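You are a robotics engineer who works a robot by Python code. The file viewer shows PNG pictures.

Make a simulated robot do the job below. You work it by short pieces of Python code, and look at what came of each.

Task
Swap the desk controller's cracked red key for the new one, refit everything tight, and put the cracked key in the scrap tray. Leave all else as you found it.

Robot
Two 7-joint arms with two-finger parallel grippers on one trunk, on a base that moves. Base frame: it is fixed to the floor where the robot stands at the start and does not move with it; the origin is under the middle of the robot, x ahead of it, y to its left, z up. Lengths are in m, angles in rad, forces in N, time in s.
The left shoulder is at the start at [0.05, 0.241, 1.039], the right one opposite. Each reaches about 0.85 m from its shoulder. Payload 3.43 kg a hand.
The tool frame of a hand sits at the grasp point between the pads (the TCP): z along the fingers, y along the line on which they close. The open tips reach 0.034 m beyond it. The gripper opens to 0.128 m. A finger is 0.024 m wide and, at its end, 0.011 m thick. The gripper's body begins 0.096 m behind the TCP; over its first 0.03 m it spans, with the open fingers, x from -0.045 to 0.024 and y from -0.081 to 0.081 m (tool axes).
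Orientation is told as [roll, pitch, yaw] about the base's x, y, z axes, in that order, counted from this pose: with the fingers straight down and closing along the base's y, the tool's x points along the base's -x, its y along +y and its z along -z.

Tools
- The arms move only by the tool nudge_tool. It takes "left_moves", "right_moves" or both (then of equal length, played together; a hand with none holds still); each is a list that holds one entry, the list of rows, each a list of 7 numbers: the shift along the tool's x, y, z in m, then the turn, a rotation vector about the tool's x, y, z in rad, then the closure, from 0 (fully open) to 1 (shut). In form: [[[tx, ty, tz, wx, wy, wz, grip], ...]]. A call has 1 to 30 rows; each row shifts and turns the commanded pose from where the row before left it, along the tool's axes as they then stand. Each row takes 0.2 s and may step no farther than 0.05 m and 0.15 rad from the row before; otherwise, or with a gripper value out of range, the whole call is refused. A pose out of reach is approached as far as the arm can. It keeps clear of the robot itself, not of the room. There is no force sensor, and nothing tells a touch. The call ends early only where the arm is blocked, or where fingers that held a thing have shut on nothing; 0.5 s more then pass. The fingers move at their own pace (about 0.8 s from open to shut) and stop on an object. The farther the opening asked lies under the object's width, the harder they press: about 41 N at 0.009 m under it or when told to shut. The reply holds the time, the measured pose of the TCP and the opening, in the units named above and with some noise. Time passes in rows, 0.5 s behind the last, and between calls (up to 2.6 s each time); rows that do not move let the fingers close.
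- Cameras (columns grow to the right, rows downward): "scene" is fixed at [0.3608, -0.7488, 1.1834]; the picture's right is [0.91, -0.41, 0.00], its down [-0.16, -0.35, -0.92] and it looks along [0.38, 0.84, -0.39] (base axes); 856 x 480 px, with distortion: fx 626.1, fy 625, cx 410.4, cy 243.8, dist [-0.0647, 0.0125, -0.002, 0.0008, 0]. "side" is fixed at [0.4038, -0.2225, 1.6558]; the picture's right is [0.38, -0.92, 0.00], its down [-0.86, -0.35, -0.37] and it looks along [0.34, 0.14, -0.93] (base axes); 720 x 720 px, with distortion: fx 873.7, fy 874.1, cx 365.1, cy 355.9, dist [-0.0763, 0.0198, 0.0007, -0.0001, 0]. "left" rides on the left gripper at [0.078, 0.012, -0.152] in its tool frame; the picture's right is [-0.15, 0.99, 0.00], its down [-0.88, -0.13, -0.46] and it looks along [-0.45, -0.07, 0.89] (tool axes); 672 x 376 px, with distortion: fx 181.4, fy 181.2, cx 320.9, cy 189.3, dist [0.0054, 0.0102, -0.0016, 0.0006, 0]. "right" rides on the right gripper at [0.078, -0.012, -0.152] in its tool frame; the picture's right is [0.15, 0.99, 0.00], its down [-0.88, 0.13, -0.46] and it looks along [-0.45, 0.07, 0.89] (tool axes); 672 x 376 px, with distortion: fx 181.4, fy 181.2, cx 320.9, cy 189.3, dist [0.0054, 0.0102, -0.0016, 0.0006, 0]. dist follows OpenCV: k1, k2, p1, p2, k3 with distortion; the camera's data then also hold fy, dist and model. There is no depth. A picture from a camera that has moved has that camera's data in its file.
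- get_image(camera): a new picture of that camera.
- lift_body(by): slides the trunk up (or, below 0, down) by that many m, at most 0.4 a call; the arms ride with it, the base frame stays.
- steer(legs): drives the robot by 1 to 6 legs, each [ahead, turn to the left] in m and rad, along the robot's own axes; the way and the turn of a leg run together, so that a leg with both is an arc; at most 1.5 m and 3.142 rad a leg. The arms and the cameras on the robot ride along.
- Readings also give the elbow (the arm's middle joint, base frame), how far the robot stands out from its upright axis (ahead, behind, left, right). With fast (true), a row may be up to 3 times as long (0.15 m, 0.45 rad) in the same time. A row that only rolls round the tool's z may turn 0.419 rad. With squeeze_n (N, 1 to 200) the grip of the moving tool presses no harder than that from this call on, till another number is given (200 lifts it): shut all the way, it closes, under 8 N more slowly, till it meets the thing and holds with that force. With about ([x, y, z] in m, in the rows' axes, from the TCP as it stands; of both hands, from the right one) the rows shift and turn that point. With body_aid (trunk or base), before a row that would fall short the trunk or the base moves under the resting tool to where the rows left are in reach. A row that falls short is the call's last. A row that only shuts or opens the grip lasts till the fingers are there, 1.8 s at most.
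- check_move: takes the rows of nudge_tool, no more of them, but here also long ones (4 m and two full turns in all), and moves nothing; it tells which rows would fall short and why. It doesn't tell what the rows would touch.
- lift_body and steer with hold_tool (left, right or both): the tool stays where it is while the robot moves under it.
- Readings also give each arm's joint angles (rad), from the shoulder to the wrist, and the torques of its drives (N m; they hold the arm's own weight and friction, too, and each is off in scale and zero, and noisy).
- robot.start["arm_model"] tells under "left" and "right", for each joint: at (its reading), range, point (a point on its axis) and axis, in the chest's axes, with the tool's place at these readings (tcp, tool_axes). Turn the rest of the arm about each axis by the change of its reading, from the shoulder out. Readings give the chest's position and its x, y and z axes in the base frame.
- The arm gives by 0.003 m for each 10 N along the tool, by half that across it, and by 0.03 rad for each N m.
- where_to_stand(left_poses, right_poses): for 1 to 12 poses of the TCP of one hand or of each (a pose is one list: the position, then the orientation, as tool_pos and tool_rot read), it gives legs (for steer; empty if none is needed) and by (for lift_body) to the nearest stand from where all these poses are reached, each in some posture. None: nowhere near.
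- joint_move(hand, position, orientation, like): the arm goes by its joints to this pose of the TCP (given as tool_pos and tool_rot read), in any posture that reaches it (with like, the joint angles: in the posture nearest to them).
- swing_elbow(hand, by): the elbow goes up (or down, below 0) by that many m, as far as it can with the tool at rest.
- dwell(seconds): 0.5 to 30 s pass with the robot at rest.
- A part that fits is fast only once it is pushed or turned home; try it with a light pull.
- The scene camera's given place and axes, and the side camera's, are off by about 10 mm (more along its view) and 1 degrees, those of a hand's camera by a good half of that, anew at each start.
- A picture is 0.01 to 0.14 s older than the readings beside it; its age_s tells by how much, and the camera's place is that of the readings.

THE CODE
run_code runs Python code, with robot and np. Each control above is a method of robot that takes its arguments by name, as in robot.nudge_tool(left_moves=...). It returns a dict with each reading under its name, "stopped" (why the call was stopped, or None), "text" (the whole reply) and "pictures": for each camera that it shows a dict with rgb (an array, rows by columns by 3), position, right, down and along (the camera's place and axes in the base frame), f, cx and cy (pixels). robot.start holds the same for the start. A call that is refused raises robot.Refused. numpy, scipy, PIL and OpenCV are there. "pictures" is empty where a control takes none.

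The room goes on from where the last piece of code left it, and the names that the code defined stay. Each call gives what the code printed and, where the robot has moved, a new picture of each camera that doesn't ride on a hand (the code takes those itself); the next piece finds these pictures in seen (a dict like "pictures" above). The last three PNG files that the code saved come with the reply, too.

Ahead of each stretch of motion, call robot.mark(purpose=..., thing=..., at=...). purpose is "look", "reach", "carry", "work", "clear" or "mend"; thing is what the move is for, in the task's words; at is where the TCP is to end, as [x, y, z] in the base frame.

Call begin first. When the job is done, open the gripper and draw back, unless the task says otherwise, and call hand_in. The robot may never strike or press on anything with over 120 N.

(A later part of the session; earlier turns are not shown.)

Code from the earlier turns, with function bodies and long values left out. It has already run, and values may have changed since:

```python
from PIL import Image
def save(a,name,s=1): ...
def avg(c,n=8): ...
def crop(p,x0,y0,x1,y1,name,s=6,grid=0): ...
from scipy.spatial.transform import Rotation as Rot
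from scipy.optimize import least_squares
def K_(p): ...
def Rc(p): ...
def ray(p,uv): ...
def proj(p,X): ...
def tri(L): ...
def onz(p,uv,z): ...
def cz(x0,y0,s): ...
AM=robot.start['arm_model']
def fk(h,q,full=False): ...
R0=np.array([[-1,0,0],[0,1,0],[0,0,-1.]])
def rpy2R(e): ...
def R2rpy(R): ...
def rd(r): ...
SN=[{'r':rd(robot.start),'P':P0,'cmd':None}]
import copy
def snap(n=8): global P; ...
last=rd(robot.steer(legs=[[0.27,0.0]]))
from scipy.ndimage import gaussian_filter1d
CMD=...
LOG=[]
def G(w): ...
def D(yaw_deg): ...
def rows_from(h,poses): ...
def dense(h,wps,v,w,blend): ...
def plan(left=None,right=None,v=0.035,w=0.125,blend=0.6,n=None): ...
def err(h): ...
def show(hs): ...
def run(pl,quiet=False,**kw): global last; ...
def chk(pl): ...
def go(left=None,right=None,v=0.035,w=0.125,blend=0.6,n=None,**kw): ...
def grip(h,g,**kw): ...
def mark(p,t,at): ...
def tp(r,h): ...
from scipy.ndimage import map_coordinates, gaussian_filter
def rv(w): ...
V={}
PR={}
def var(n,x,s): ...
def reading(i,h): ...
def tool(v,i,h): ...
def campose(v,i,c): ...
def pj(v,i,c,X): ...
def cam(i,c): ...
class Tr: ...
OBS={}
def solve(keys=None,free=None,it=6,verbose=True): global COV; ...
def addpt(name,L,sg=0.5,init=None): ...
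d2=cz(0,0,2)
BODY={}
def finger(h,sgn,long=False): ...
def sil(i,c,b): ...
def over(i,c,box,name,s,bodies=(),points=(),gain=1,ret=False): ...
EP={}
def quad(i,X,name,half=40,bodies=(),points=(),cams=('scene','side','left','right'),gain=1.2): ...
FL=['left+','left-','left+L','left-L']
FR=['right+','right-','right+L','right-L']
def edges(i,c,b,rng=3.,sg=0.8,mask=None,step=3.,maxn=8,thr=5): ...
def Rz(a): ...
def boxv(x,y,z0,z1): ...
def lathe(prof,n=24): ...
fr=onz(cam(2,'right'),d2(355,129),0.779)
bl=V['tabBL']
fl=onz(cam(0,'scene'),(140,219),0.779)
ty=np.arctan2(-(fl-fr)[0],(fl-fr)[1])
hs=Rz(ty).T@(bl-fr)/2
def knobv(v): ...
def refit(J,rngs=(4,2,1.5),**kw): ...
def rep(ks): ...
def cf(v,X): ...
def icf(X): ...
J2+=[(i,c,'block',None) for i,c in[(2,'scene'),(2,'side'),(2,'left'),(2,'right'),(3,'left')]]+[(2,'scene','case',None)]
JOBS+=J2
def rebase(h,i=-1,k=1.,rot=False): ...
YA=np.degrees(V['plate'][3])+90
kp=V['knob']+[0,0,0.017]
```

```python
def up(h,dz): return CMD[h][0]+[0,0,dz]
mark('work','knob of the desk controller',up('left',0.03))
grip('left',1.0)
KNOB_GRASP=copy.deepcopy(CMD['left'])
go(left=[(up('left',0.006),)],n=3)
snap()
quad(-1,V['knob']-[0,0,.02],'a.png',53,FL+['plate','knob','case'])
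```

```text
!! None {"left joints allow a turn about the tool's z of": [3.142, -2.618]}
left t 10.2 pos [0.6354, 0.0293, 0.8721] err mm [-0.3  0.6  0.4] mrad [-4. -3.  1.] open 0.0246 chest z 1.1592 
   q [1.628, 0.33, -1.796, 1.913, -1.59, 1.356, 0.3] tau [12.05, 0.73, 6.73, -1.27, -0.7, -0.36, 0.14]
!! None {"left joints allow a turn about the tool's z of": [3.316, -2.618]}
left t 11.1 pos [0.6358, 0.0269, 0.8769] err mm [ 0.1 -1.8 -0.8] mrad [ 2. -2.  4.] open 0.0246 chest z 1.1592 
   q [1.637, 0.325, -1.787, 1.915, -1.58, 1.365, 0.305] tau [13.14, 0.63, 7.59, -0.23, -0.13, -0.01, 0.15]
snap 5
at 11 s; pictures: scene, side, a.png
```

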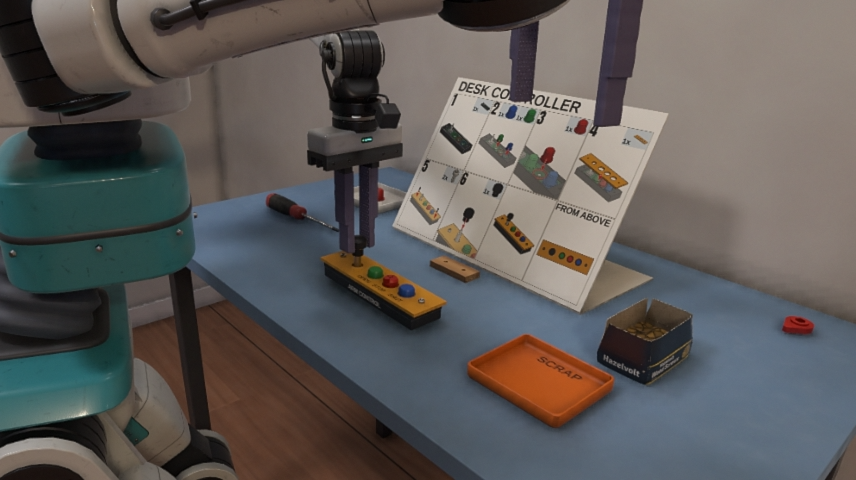

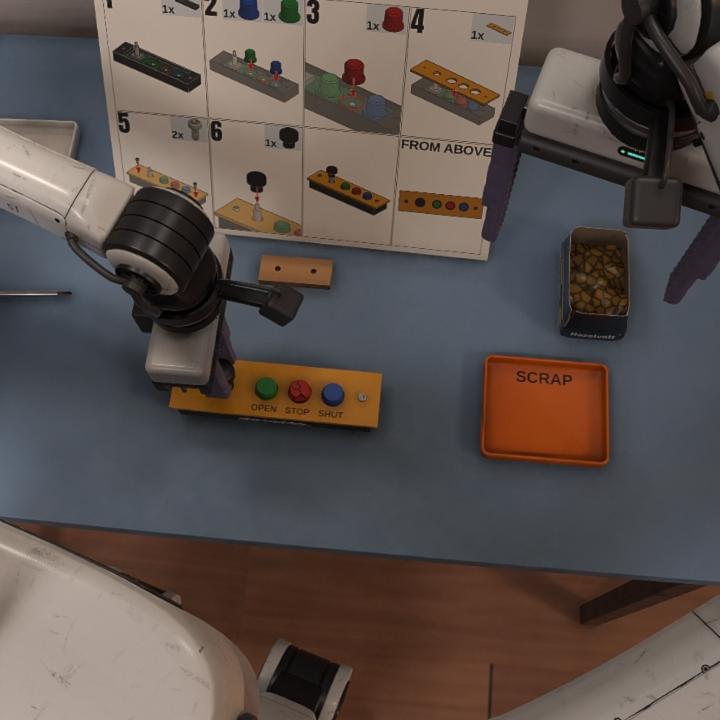

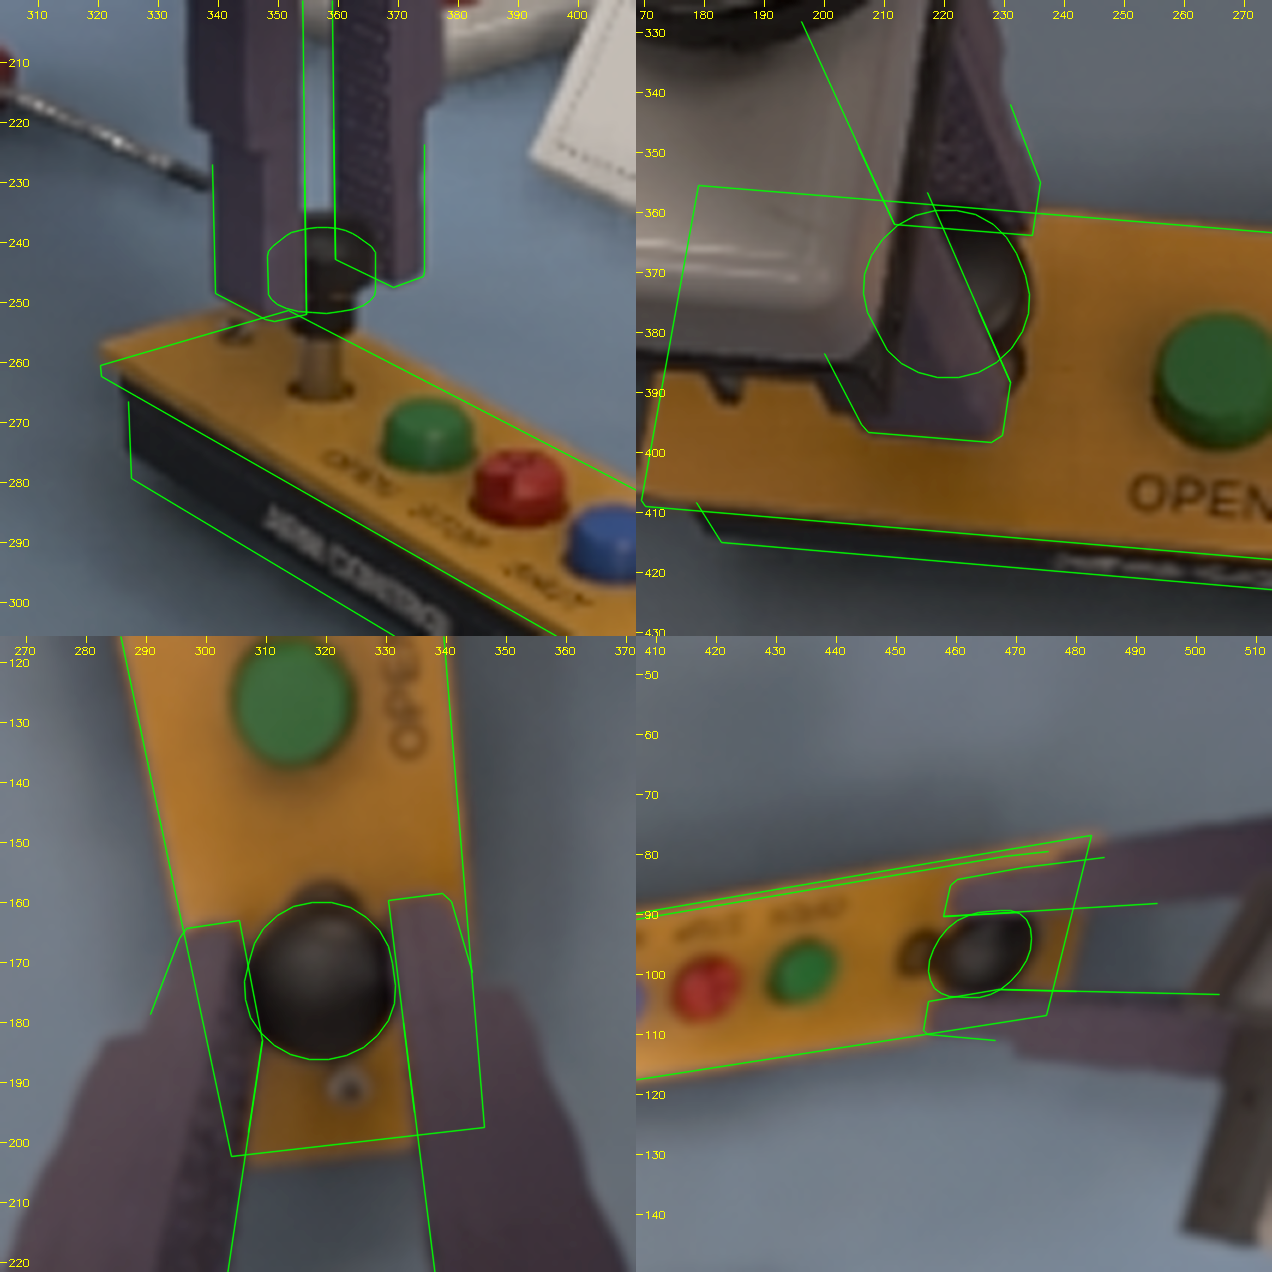

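```python
SN[0]['r']["left joints allow a turn about the tool's z of"]=0;SN[0]['r']["right joints allow a turn about the tool's z of"]=0
U_=Rz(V['plate'][3])[:,0];V_=Rz(V['plate'][3])[:,1];Z_=np.array([0,0,1.])
Rs=rv(U_*np.radians(50))@D(YA-180);print(Rs)
ps=cf(V,[0,-0.015,-0.010])-0.034*Rs[:,2]
mark('reach','desk controller',ps)
pl=plan(left=[(KNOB_GRASP[0],)],right=[(ps-0.09*Rs[:,2]+[0,0,.03],Rs,G(0.085)),(ps-0.035*Rs[:,2]+[0,0,.012],Rs,G(0.08))])
print(chk(pl))
if 'every row' in chk(pl):
    run(pl);snap()
    quad(-1,cf(V,[0,-0.02,0.01]),'a.png',80,FR+['plate','knob','case'])
```

```text
[[-0.1845  0.958  -0.2197]
 [ 0.6157  0.2869  0.7339]
 [ 0.766   0.0001 -0.6428]]
every row is in reach
left t 14.9 pos [0.6355, 0.028, 0.8733] err mm [-0.2 -0.7  1.6] mrad [-2. -4.  4.] open 0.0246 chest z 1.1594 
   q [1.628, 0.325, -1.792, 1.915, -1.59, 1.358, 0.307] tau [12.52, 0.07, 7.57, -0.49, -0.26, -0.48, 0.1]
right t 14.9 pos [0.6693, -0.0873, 0.8574] err mm [-0.8 -1.2  0. ] mrad [-3.  3.  5.] open 0.0811 chest z 1.1594 
   q [1.239, 0.883, -1.602, 1.71, -0.934, 0.977, -1.389] tau [15.44, 2.0, 6.72, 2.1, 0.51, 0.1, -0.07]
snap 6
at 15 s; pictures: scene, side, a.png
```

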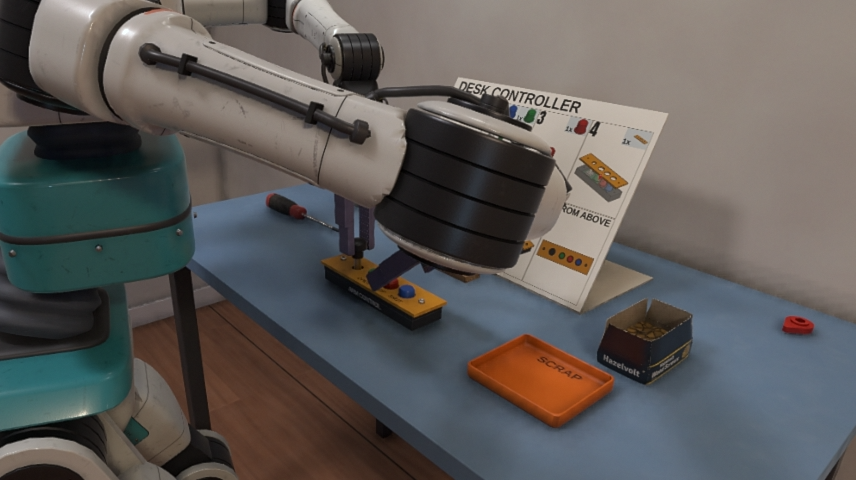

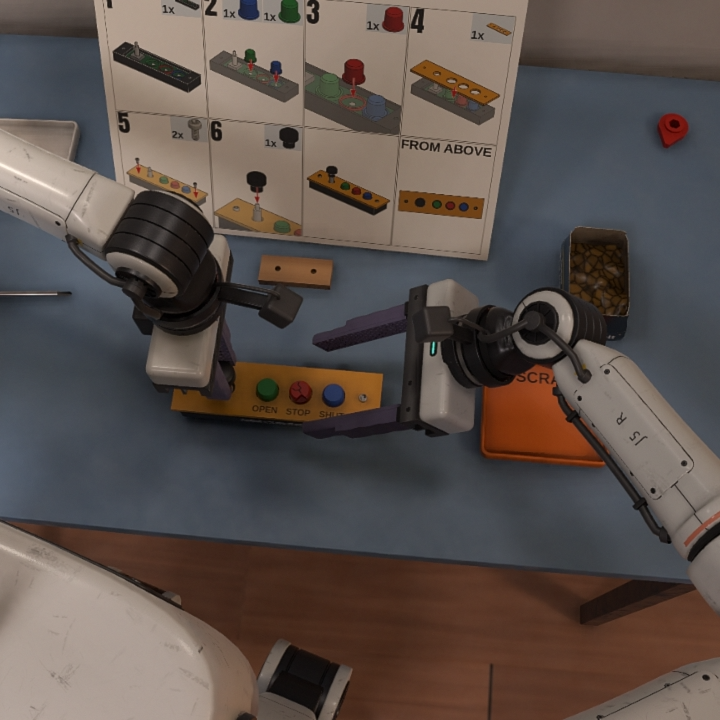

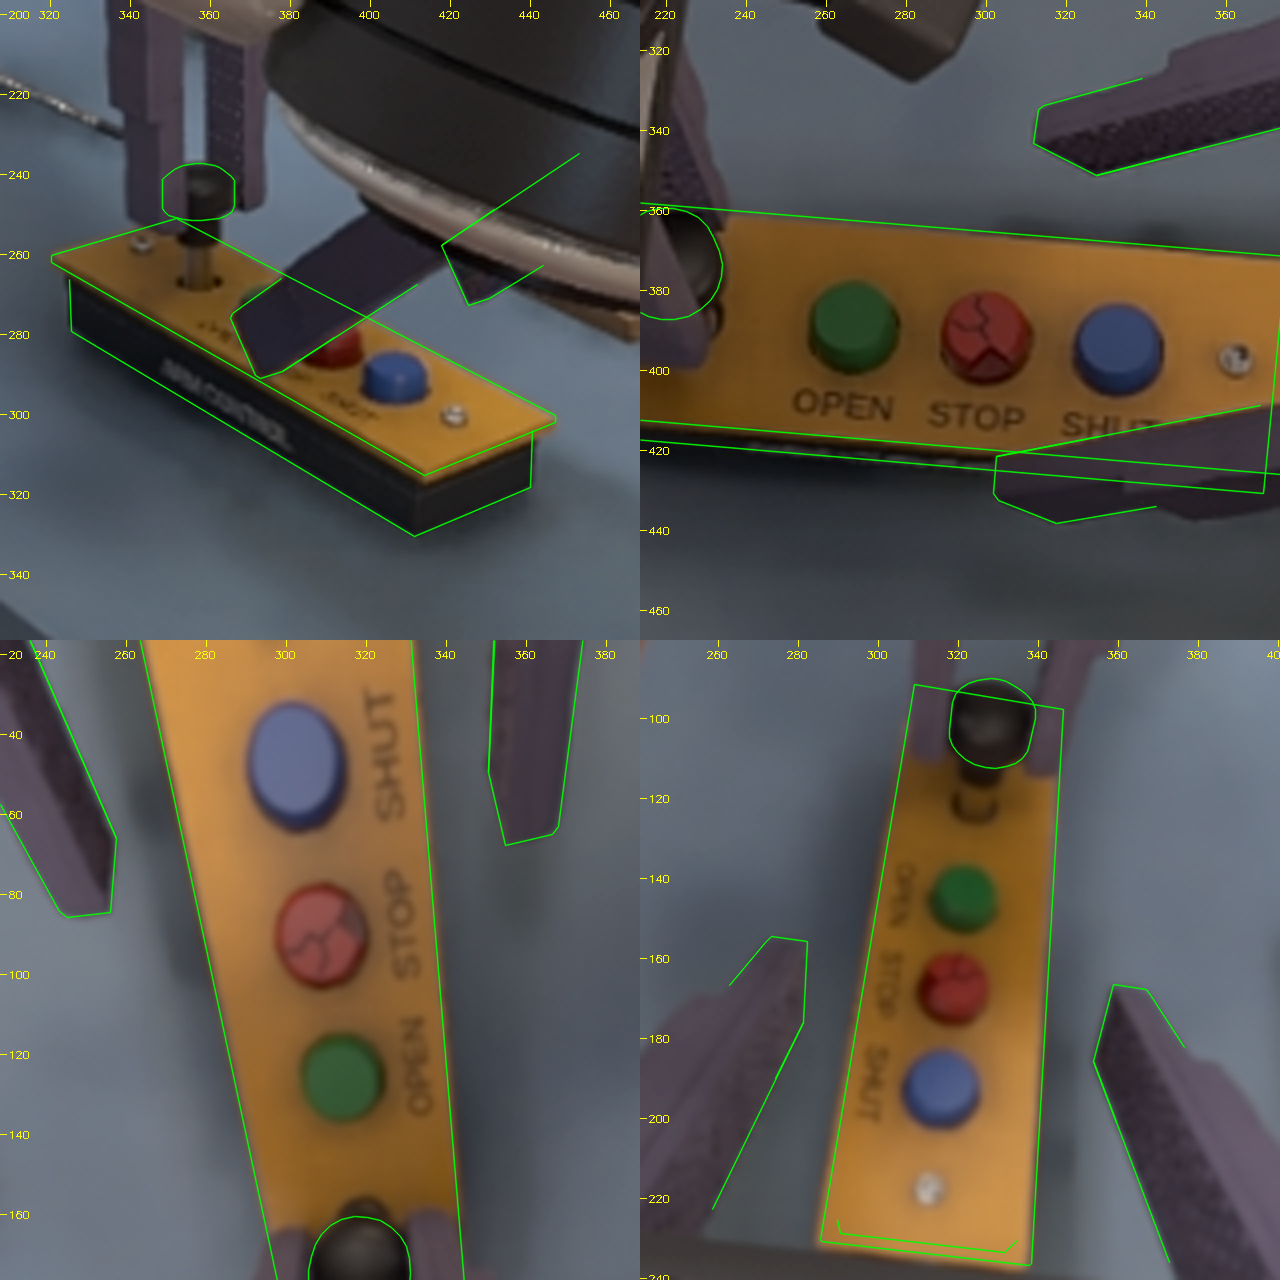

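```python
EPO=[]
def cpose(v,i=None):
    L=[e for e in EPO if i is None or e<=i]
    if not L: return v['plate'][:3],v['plate'][3]
    c=v[f'c{L[-1]}'];return np.array([c[0],c[1],v['plate'][2]]),c[2]
def cf(v,X,i=None): p,y=cpose(v,i);return p+np.array(X)@Rz(y).T
def icf(X,i=None): p,y=cpose(V,i);return (np.array(X)-p)@Rz(y)
def epoch(i=-1):
    i=i%len(SN);p,y=cpose(V);var(f'c{i}',[p[0],p[1],y],[.01,.01,.1]);EPO.append(i)
BODY['plate']=(lambda v,i:cf(v,boxv(v['plsz'][0],v['plsz'][1],-v['plsz'][2],0),i),None)
BODY['case']=(lambda v,i:cf(v,boxv(v['case'][0],v['case'][1],v['table'][2]-v['plate'][2],-0.008),i),lambda a,b:a>3 or b>3)
epoch()
refit([(6,c,b_,None) for c in['side','left','right'] for b_ in FR]+[(6,'left','plate',lambda u:u[1]<150),(6,'right','plate',lambda u:115<u[1]<228),(6,'side','plate',lambda u:u[0]<190 and u[1]>392 or 240<u[0]<300 or u[0]>240 and u[1]<400),(6,'left','block',None),(6,'right','block',None),(6,'right','table',lambda u:u[1]<150)],(2.5,1.5))
rep(['plate','c6','table','right','left']);rebase('right',k=0.8)
ps=cf(V,[0,-0.015,-0.010])-0.034*Rs[:,2]
go(right=[(ps,Rs,G(0.074))],v=0.018)
grip('right',1.0)
mark('work','knob of the desk controller',up('left',0.03))
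go(left=[(up('left',0.003),)],right=[(up('right',-0.003),)],n=2)
go(left=[(up('left',0.007),)],right=[(up('right',-0.001),)],n=3)
snap()
quad(-1,V['knob']-[0,0,.02],'a.png',53,FL+['plate','case'])
```

```text
n 1837 med 0.134 rms 0.367
n 1833 med 0.131 rms 0.343
plate [ 0.6505 -0.0211  0.811   0.29  ] [0.3 0.3 0.6 2.2]
c6 [ 0.6499 -0.0222  0.2896] [0.4 0.4 4.5]
table [0.8027 0.0243 0.7811 0.2898 0.3083 0.5478 0.0282] [0.7 0.9 0.7 1.1 0.7 1.  1. ]
right [-0.0053  0.0014 -0.0006  0.0004  0.0031  0.0009] [0.3 0.3 0.6 1.3 1.2 0.9]
left [-0.0076  0.0012  0.0046  0.0008 -0.0029 -0.0069] [0.3 0.2 0.6 1.4 1.2 1.1]
offset right [-0.6 -0.5  0.8] [-2.7  3.4  3.3]
right t 16.3 pos [0.6635, -0.0599, 0.8219] err mm [ 1.8  1.6 -1. ] mrad [-2.  3.  4.] open 0.0732 chest z 1.1594 
   q [1.175, 0.801, -1.625, 1.672, -0.979, 0.899, -1.395] tau [15.85, 0.79, 6.97, 2.47, 0.5, 0.1, -0.09]
right t 17.3 pos [0.6627, -0.0603, 0.8219] err mm [ 1.   1.2 -1. ] mrad [-3.  6. 10.] open 0.0576 chest z 1.1594 
   q [1.173, 0.801, -1.623, 1.672, -0.979, 0.902, -1.395] tau [15.46, 0.04, 7.94, 2.07, 0.6, -0.39, -0.09]
left t 18.2 pos [0.6351, 0.0286, 0.8774] err mm [-0.6 -0.1  2.7] mrad [-0. -3.  3.] open 0.0246 chest z 1.1593 
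   q [1.635, 0.323, -1.787, 1.915, -1.583, 1.365, 0.307] tau [11.95, 0.47, 7.32, 0.41, 0.2, -0.58, 0.21]
right t 18.2 pos [0.6624, -0.0602, 0.8217] err mm [0.7 1.3 1.8] mrad [-7. -1.  5.] open 0.0576 chest z 1.1593 
   q [1.197, 0.803, -1.656, 1.679, -0.969, 0.883, -1.4] tau [14.09, 2.19, 4.85, 1.47, -0.21, -0.1, 0.17]
left t 19.1 pos [0.6344, 0.0283, 0.8837] err mm [-1.3 -0.4  2. ] mrad [-4. -3.  3.] open 0.0249 chest z 1.1593 
   q [1.646, 0.328, -1.777, 1.918, -1.569, 1.372, 0.304] tau [11.88, 1.33, 6.3, -0.43, -0.17, -0.02, 0.09]
right t 19.1 pos [0.6627, -0.0602, 0.8215] err mm [1.  1.3 2.6] mrad [-9.  6.  6.] open 0.0576 chest z 1.1593 
   q [1.197, 0.799, -1.656, 1.672, -0.965, 0.888, -1.395] tau [12.69, 1.97, 4.31, 0.76, -0.54, -0.2, -0.32]
snap 7
at 19 s; pictures: scene, side, a.png
```

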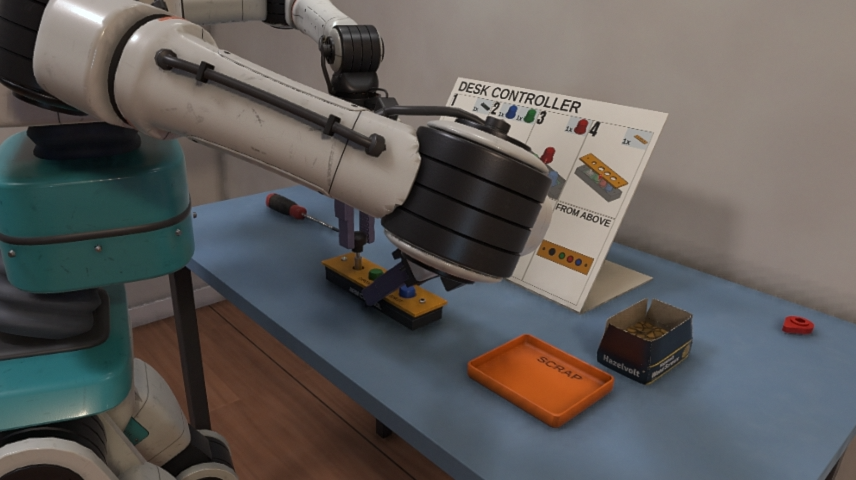

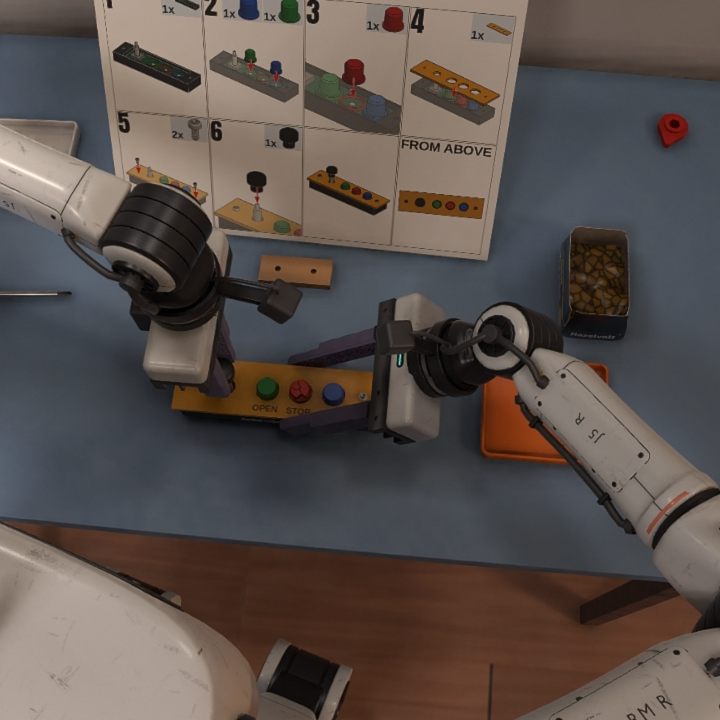

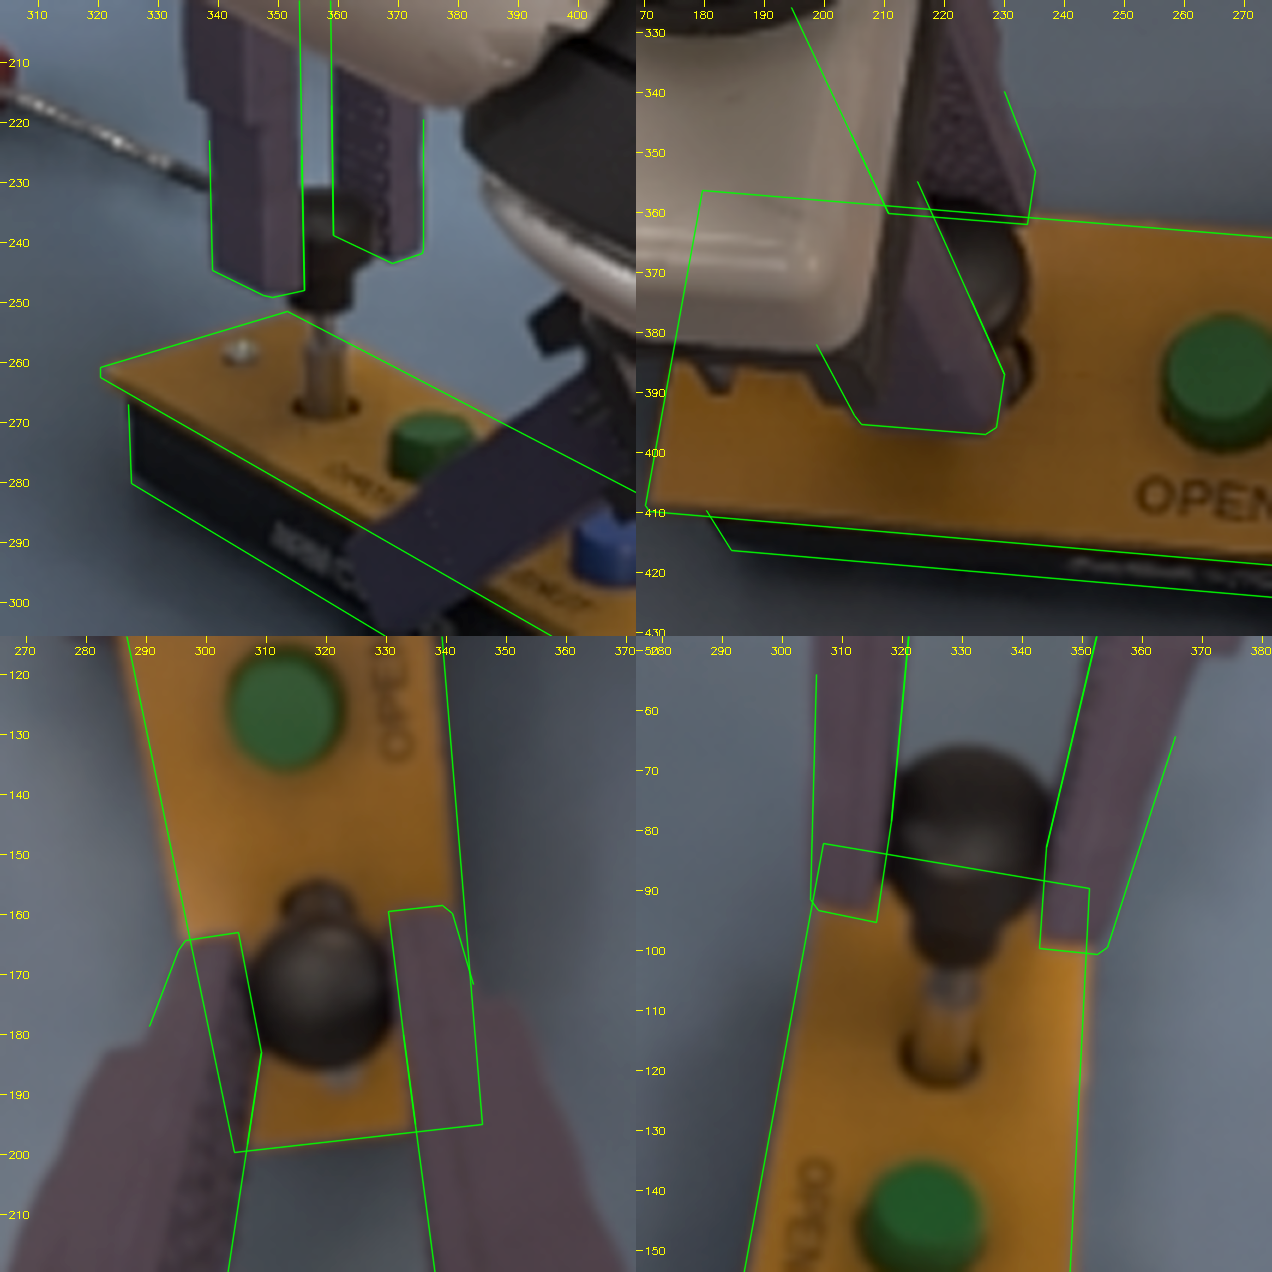

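```python
CH=np.mean([l['chest position'] for c,l in LOG],0);RCH=Rot.from_matrix([np.array(l['chest axes']).T for c,l in LOG]).mean().as_matrix()
def fkw(r,h):
    p,R=fk(h,r[h+'_joint angles']);return np.array(r['chest position'])+RCH@p,RCH@R
def show(hs):
    for h in hs:
        e,w=err(h);p,R=fkw(last,h);print(h,'t',last['time_s'],'fk',p,'fkerr',((p-CMD[h][0])*1e3).round(1),'rderr',(e*1e3).round(1),'mrad',(Rot.from_matrix(R@CMD[h][1].T).as_rotvec()*1e3).round(0),'open',last[h+'_opening'],'chest z',last['chest position'][2],'\n   q',last[h+'_joint angles'],'tau',last[h+'_joint torques'])
for c,l in LOG: print(l['time_s'],l['chest position'],[((fkw(l,h)[0]-c[h][0])*1e3).round(1) for h in['left','right']])
go(left=[(up('left',0.014),)],right=[(up('right',0.003),)],n=3)
snap()
quad(-1,V['knob']-[0,0,.01],'a.png',40,['plate'])
```

```text
8.1 [0.2684, -0.0, 1.1592] [array([ 2.2,  0.6, -0.4]), array([-0.3, -0.2,  0. ])]
9.2 [0.2684, 0.0001, 1.1592] [array([-0.9,  0.5,  0.5]), array([0.1, 0.2, 0.1])]
10.2 [0.2682, 0.0001, 1.1592] [array([-0.4,  1.6,  0.5]), array([-0.1,  0.2,  0.1])]
11.1 [0.2686, -0.0, 1.1592] [array([-0.8, -0.4,  0. ]), array([-0.1, -0.2,  0. ])]
14.9 [0.2685, 0.0002, 1.1594] [array([-1.6, -0.5,  1.9]), array([-0.3, -0.8,  0.6])]
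16.3 [0.2685, 0.0001, 1.1594] [array([-1.7, -0. ,  1.3]), array([ 1.9,  1.9, -0.2])]
17.3 [0.2685, -0.0001, 1.1594] [array([-0.8, -0.2,  1.9]), array([ 1.1,  1.7, -0.3])]
18.2 [0.2684, 0.0004, 1.1593] [array([-1.3, -0.6,  2.5]), array([0.8, 1.4, 1.8])]
19.1 [0.2678, 0.0001, 1.1593] [array([-1.3, -0.7,  2. ]), array([0.8, 1.3, 2.4])]
left t 20.0 fk [0.635  0.0283 0.8959] fkerr [-0.7 -0.4  0.2] rderr [ 0.4 -0.1 -0.2] mrad [-2. -3.  3.] open 0.0244 chest z 1.1591 
   q [1.665, 0.332, -1.756, 1.922, -1.543, 1.393, 0.3] tau [11.93, 0.98, 6.45, -0.53, -0.12, 0.03, 0.16]
right t 20.0 fk [ 0.6626 -0.06    0.8216] fkerr [ 1.   1.5 -0.3] rderr [ 0.9  1.3 -0.3] mrad [-8.  3.  5.] open 0.0576 chest z 1.1591 
   q [1.197, 0.801, -1.655, 1.677, -0.969, 0.885, -1.395] tau [14.03, 1.55, 6.32, 1.72, 0.15, -0.19, -0.18]
snap 8
at 20 s; pictures: scene, side, a.png
```

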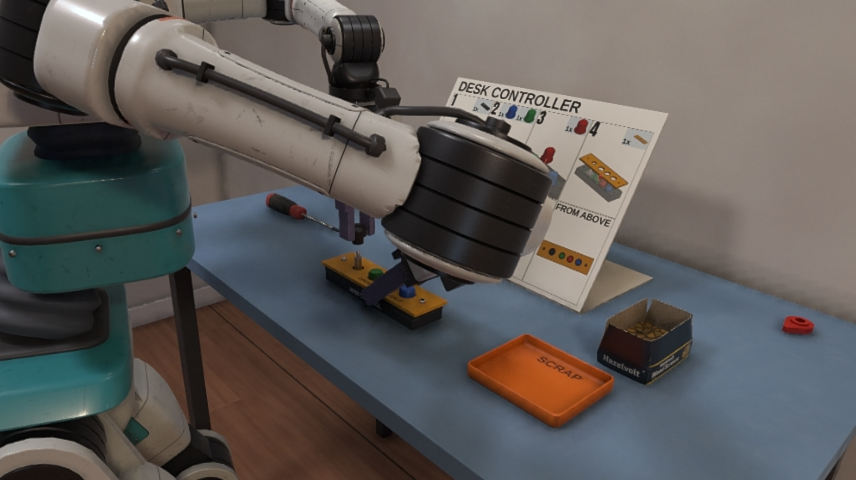

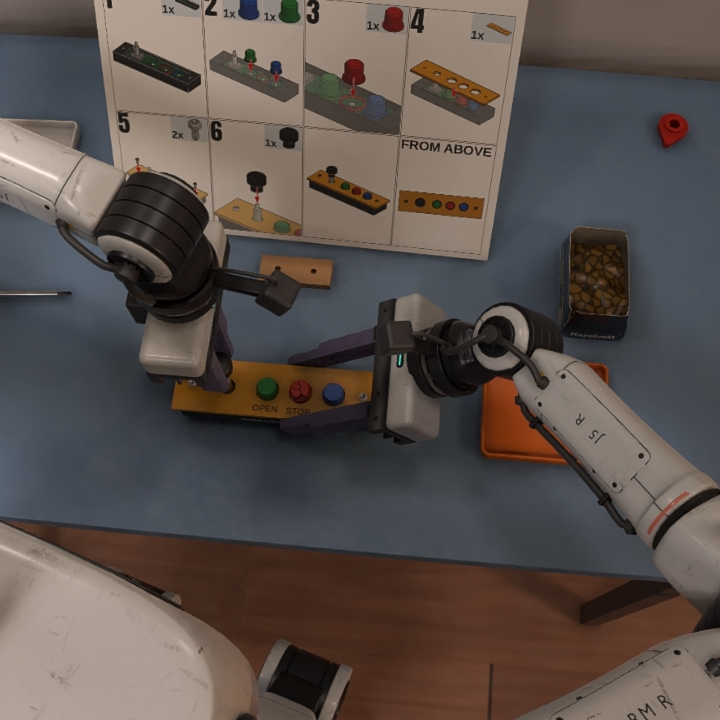

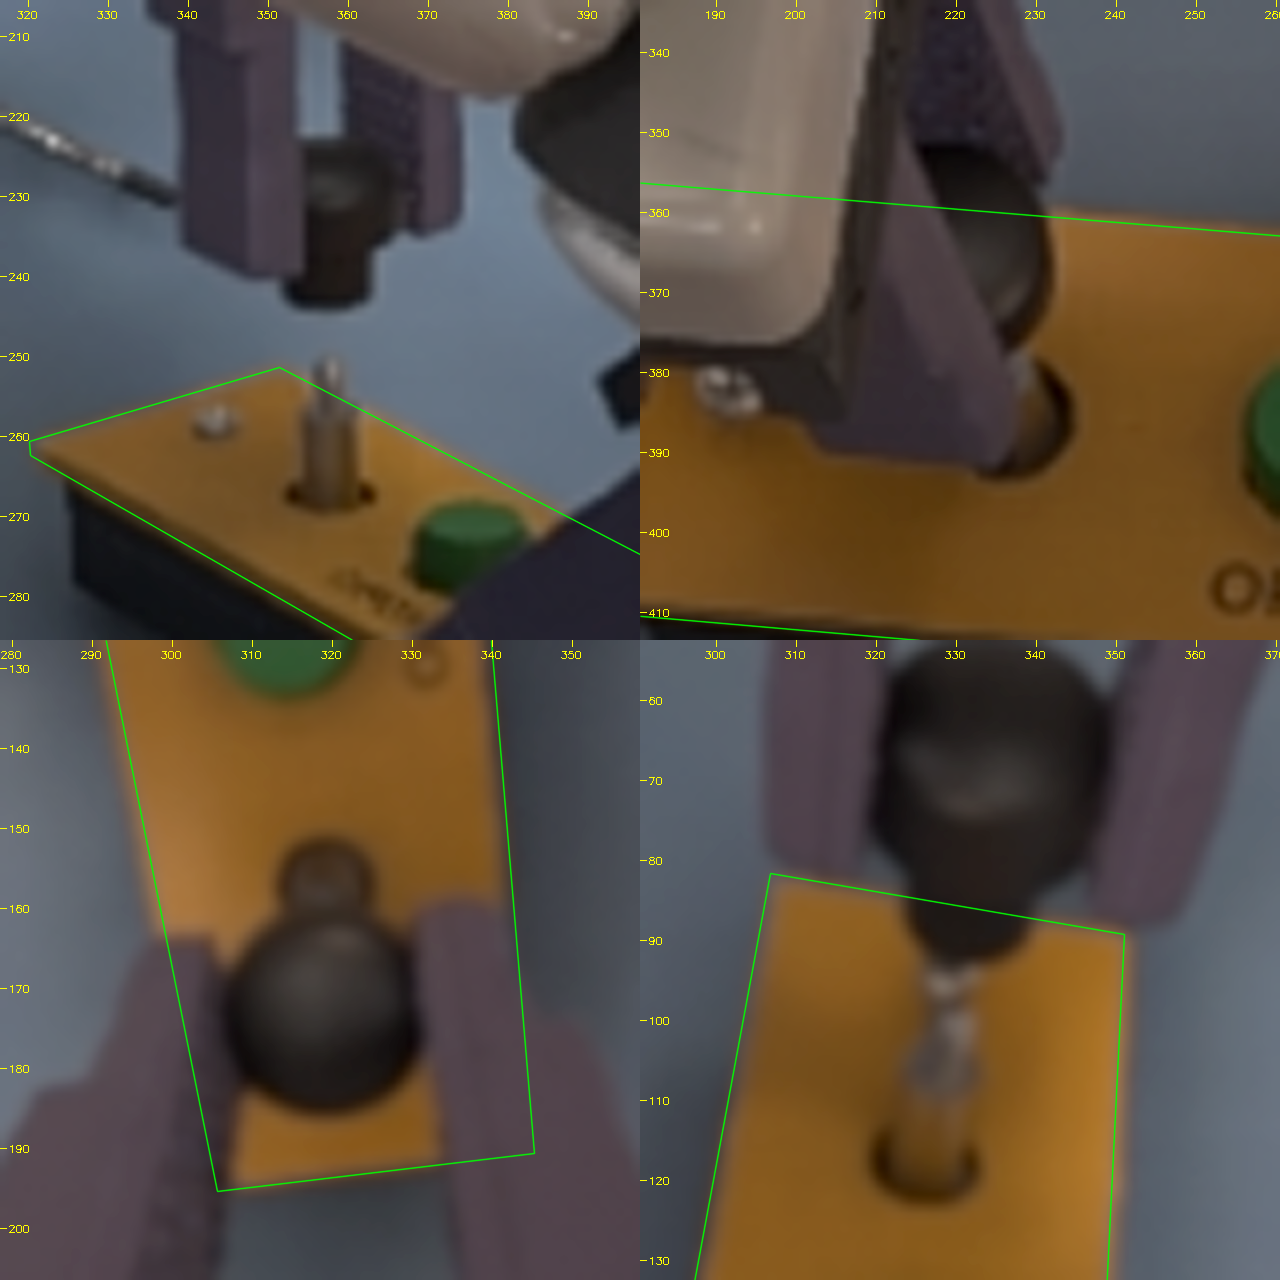

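```python
def inhand(h,vn,shape):
    def f(v,i):
        p,R=tool(v,i,h);d=v[vn];X=shape(v)@R0.T
        if len(d)>3: X=X@rv(np.r_[d[3:],np.zeros(6-len(d))]).T
        return p+(X+d[:3])@R.T
    return f
var('nsz',[0.008,0.026],[.001,.001])
neckv=lambda v:lathe([(v['nsz'][0],-0.016),(v['nsz'][0],-v['nsz'][1])])
low=lambda a,b:a>=24 or b>=24
BODY['neck']=(lambda v,i:v['knob']+neckv(v),low)
var('kh',[0,0,0.018],.003)
BODY['knobH']=(inhand('left','kh',knobv),None);BODY['neckH']=(inhand('left','kh',neckv),low)
epoch(8)
refit([(2,'scene','neck',None),(8,'scene','neckH',lambda u:u[1]>241 or u[0]>357),(8,'right','neckH',None),(8,'left','knobH',lambda u:310<u[0]<328),(8,'right','knobH',lambda u:u[1]<60),(8,'left','plate',lambda u:u[1]>110 and u[1]<155 or u[1]>188 and 308<u[0]<332),(8,'right','plate',lambda u:90<u[1]<150),(8,'side','plate',lambda u:u[0]<190 and u[1]>392 or 240<u[0]<275),(8,'left','block',None),(8,'right','block',None)]+[(8,c,b_,None) for c in['right','scene'] for b_ in FL],(2,1.5))
rep(['kh','nsz','c8','knob','table'])
def frame(z):
    z=z/np.linalg.norm(z);x=np.cross([0.3,1,0.2] if abs(z[2])>.8 else [0,0,1],z);x/=np.linalg.norm(x);return np.array([x,np.cross(z,x),z]).T
hf,e_=tri([(cam(2,'scene'),(302,213.7)),(cam(2,'left'),(365.7,37.3)),(cam(2,'right'),(574.5,116.7)),(cam(0,'left'),(382,193.3))]);print(hf,e_,V['tip'],np.linalg.norm(hf-V['tip']))
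ax=(hf-V['tip'])/np.linalg.norm(hf-V['tip']);print(ax)
ims=[over(2,'scene',[250,180,350,240],None,10,points=[hf+ax*t for t in np.arange(0,.121,.02)],ret=True),over(2,'right',[560,80,660,140],None,10,points=[hf+ax*t for t in np.arange(0,.121,.02)],ret=True)]
Image.fromarray(np.vstack(ims)).save('a.png')
```

```text
n 2063 med 0.139 rms 0.361
n 2061 med 0.139 rms 0.338
kh [0.0016 0.     0.0177] [0.5 0.2 0.8]
nsz [0.0079 0.0261] [0.3 0.5]
c8 [ 0.6516 -0.0215  0.3056] [0.4 0.5 6.8]
knob [0.6356 0.0287 0.8545] [0.3 0.3 0.7]
table [0.8029 0.0245 0.7806 0.2897 0.3085 0.5481 0.0276] [0.7 0.8 0.6 1.1 0.6 0.9 1. ]
[0.6371 0.3394 0.7914] [array([-0.0089, -0.0585]), array([-0.2983,  1.489 ]), array([ 0.8417, -1.0849]), array([0.3512, 0.2046])] [0.6784 0.2444 0.7852] 0.10374632867107185
[-0.3982  0.9154  0.0596]
at 20 s; pictures: a.png
```

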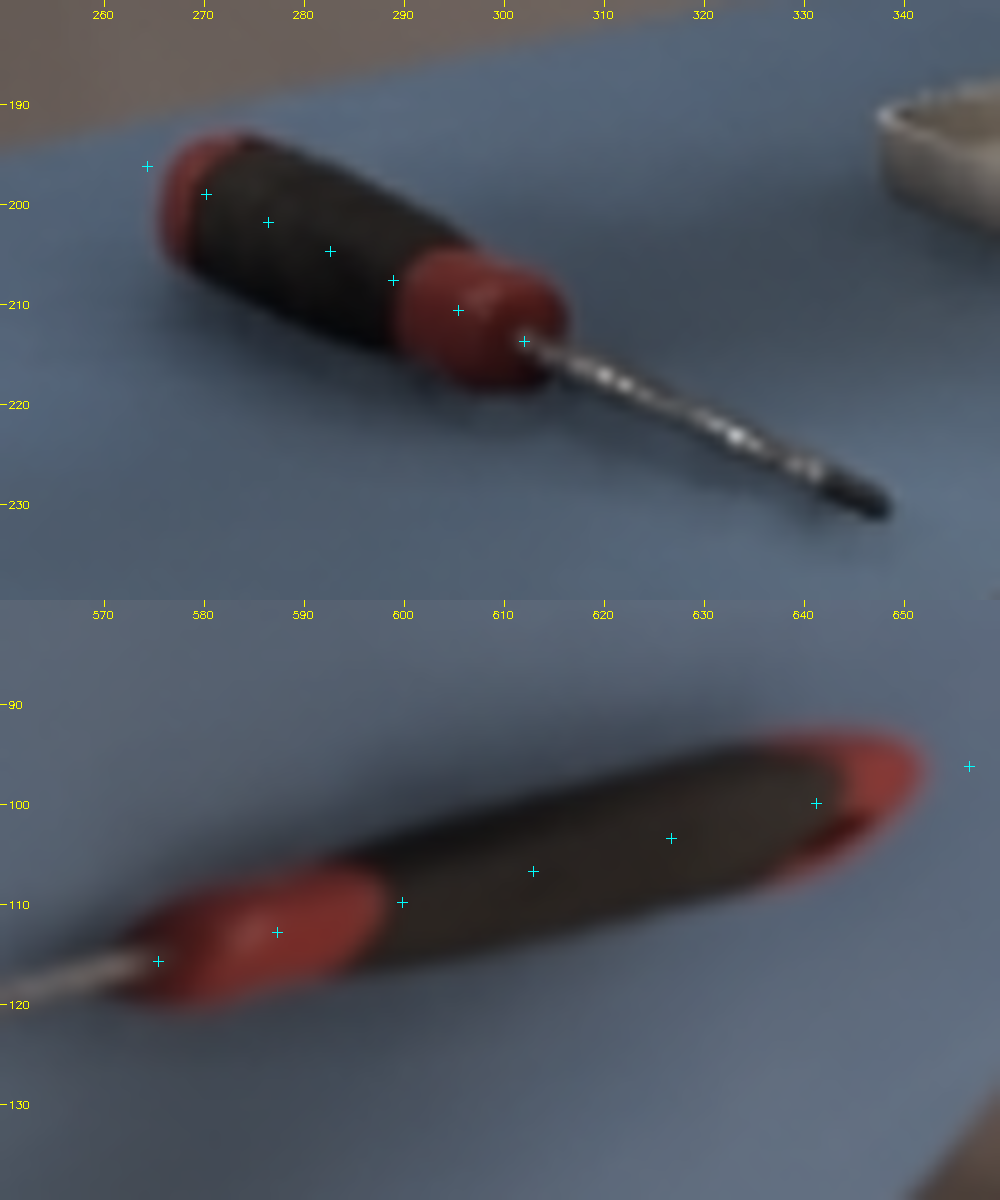

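```python
def ik(h,p,R,q0,ch=None):
    ch=CH if ch is None else ch;pl=RCH.T@(p-ch);Rl=RCH.T@R;rg=np.array(AM[h]['range']);q0=np.clip(q0,rg[:,0]+1e-3,rg[:,1]-1e-3)
    def f(q):
        a,b=fk(h,q);return np.r_[(a-pl)*30,Rot.from_matrix(b@Rl.T).as_rotvec()*10,(q-q0)*[.1,.1,.1,.02,.01,.01,.005]]
    s=least_squares(f,q0,bounds=(rg[:,0],rg[:,1]),max_nfev=30);return s.x,np.linalg.norm(s.fun[:6])
ax=np.array([-0.398,0.916,0.045]);ax/=np.linalg.norm(ax);YD=np.degrees(np.arctan2(ax[1],ax[0]));print(YD)
qL,e=ik('left',np.array([0.629,0.358,0.82]),D(YD),np.array(last['left_joint angles']));print(qL,e)
qR=np.array(last['right_joint angles'])
def HO(H,hd,el,roll):
    RL=Rz(np.radians(hd+180))@rv([0,np.radians(-el),0])@R0@rv([np.radians(roll),0,0]);d=RL[:,0]
    return np.array(H),RL,d
for hd,el,roll in[(90,45,0),(75,45,0),(60,45,20),(60,45,-20),(45,55,30),(45,55,-30),(60,60,25),(60,60,-25)]:
    H,RL,d=HO([0.66,0.12,1.0],hd,el,roll);q,e=ik('left',H,RL,qL+[0,0,0,0,0,0,2.2])
    print(hd,el,roll,'d',d.round(2),'zL',RL[:,2].round(2),q.round(2),round(e,3))
    for sg in(1,-1):
        y=sg*RL[:,2];RR=np.array([np.cross(y,d),y,d]).T;q,e=ik('right',H-0.056*d,RR,qR);print('    ',sg,RR[:,0].round(2),q.round(2),round(e,3))
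```

```text
113.48484104043217
[ 1.5638  1.3327 -1.9218  2.0615 -1.7467  1.2577 -0.4063] 0.0014611957742887937
90 45 0 d [ 0.    0.71 -0.71] zL [-0.   -0.71 -0.71] [ 1.75  1.14 -1.75  2.07 -0.96  0.92  2.29] 0.0
     1 [ 1. -0.  0.] [ 1.72  0.53 -1.58  1.94 -1.28  0.81  1.36] 0.01
     -1 [-1.  0.  0.] [ 1.55  0.52 -1.39  1.94 -1.41  0.96 -1.74] 0.001
75 45 0 d [ 0.18  0.68 -0.71] zL [-0.18 -0.68 -0.71] [ 1.74  1.02 -1.75  1.9  -0.79  1.11  1.98] 0.0
     1 [ 0.97 -0.26  0.  ] [ 1.54  0.51 -1.37  2.12 -1.75  0.99  1.93] 0.001
     -1 [-0.97  0.26  0.  ] [ 1.54  0.51 -1.37  2.12 -1.75  0.99 -1.21] 0.001
60 45 20 d [ 0.35  0.61 -0.71] zL [-0.63 -0.4  -0.66] [ 1.69  0.63 -1.77  1.41 -0.64  1.67  1.66] 0.001
     1 [ 0.69 -0.68 -0.24] [ 1.66  0.44 -1.47  2.24  1.13 -1.08 -0.33] 0.012
     -1 [-0.69  0.68  0.24] [ 1.54  0.42 -1.36  2.24 -2.04  1.18 -0.39] 0.001
60 45 -20 d [ 0.35  0.61 -0.71] zL [-0.04 -0.75 -0.66] [ 1.73  1.14 -1.77  2.03 -0.86  0.92  1.82] 0.0
     1 [ 0.93 -0.26  0.24] [ 1.68  0.44 -1.49  2.24 -2.    1.06  2.12] 0.008
     -1 [-0.93  0.26 -0.24] [ 1.54  0.42 -1.36  2.24 -2.04  1.18 -1.08] 0.001
45 55 30 d [ 0.41  0.41 -0.82] zL [-0.86 -0.15 -0.5 ] [ 1.75  0.27 -2.11  1.02 -0.4   2.01  1.19] 0.006
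     1 [ 0.32 -0.9  -0.29] [ 1.62  0.19 -1.33  2.1   1.19 -1.49  0.06] 0.001
     -1 [-0.32  0.9   0.29] [ 1.62  0.19 -1.33  2.1  -1.95  1.49  0.06] 0.001
45 55 -30 d [ 0.41  0.41 -0.82] zL [-0.15 -0.86 -0.5 ] [ 1.66  1.12 -1.82  1.9  -0.53  0.97  1.39] 0.0
     1 [ 0.9  -0.32  0.29] [ 1.62  0.19 -1.33  2.1  -1.95  1.5   2.16] 0.001
     -1 [-0.9   0.32 -0.29] [ 1.62  0.19 -1.33  2.1  -1.95  1.49 -0.98] 0.001
60 60 25 d [ 0.25  0.43 -0.87] zL [-0.76 -0.47 -0.45] [ 1.6   0.56 -1.81  1.21 -0.45  1.81  1.45] 0.001
     1 [ 0.6  -0.77 -0.21] [ 2.47  0.13 -2.1   1.98 -1.06  0.55  2.55] 0.019
     -1 [-0.6   0.77  0.21] [ 1.65  0.25 -1.33  1.98 -1.74  1.38 -0.42] 0.001
60 60 -25 d [ 0.25  0.43 -0.87] zL [-0.03 -0.89 -0.45] [ 1.65  1.21 -1.84  2.   -0.53  0.81  1.53] 0.0
     1 [ 0.97 -0.14  0.21] [ 1.65  0.25 -1.33  1.98 -1.74  1.38  1.85] 0.001
     -1 [-0.97  0.14 -0.21] [ 1.65  0.25 -1.33  1.98 -1.74  1.38 -1.3 ] 0.001
at 20 s; pictures: none, as the robot has not moved
```

```python
H_,RL_,d_=HO([0.67,0.08,0.98],70,50,-15);y=-RL_[:,2];RR_=np.array([np.cross(y,d_),y,d_]).T
KP=np.array([0.595,0.175,0.8246])
mark('carry','knob of the desk controller',KP)
go(left=[(KP+[0.006,-0.02,0.07],),(KP+[0,0,0.04],)],right=[(None,None,G(0.08))])
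go(left=[(KP+[0,0,0.001],)],right=[(CMD['right'][0]-0.03*Rs[:,2]+[0,0,.05],Rs,G(0.08)),(H_-0.16*d_,RR_,G(0.06))])
snap()
quad(-1,KP-[0,0,.03],'a.png',40,FL+['knobH','neckH'],[[KP[0],KP[1],V['table'][2]]])
```

```text
left t 21.6 fk [0.5941 0.1753 0.8648] fkerr [-0.9  0.3  0.2] rderr [ 0.2  0.2 -0.3] mrad [3. 0. 1.] open 0.0244 chest z 1.1578 
   q [1.658, 0.845, -1.887, 2.285, -1.693, 1.347, 0.164] tau [9.25, 0.31, 5.17, 0.03, -0.13, 0.03, 0.2]
right t 21.6 fk [ 0.6633 -0.0606  0.8203] fkerr [ 1.6  0.9 -1.5] rderr [ 2.2  0.  -1.2] mrad [ 3.  3. -2.] open 0.0796 chest z 1.1578 
   q [1.187, 0.808, -1.648, 1.677, -0.96, 0.88, -1.407] tau [14.44, 1.04, 6.6, 2.26, 0.52, 0.08, -0.18]
left t 25.2 fk [0.5936 0.1751 0.8275] fkerr [-1.4  0.1  1.9] rderr [-0.7 -0.3  1. ] mrad [4. 2. 1.] open 0.0244 chest z 1.1591 
   q [1.569, 0.824, -1.936, 2.248, -1.806, 1.293, 0.176] tau [9.63, 0.93, 5.16, 0.99, -0.2, -0.03, 0.19]
right t 25.2 fk [ 0.634  -0.0156  1.1035] fkerr [-0.8  1.1  0.9] rderr [-0.3  0.6 -1.5] mrad [-3. -3. -1.] open 0.0594 chest z 1.1591 
   q [1.84, 0.801, -1.379, 2.239, -1.381, 1.08, -1.527] tau [12.36, -0.72, 6.3, -1.64, -0.18, -0.31, -0.11]
snap 9
at 25 s; pictures: scene, side, a.png
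```

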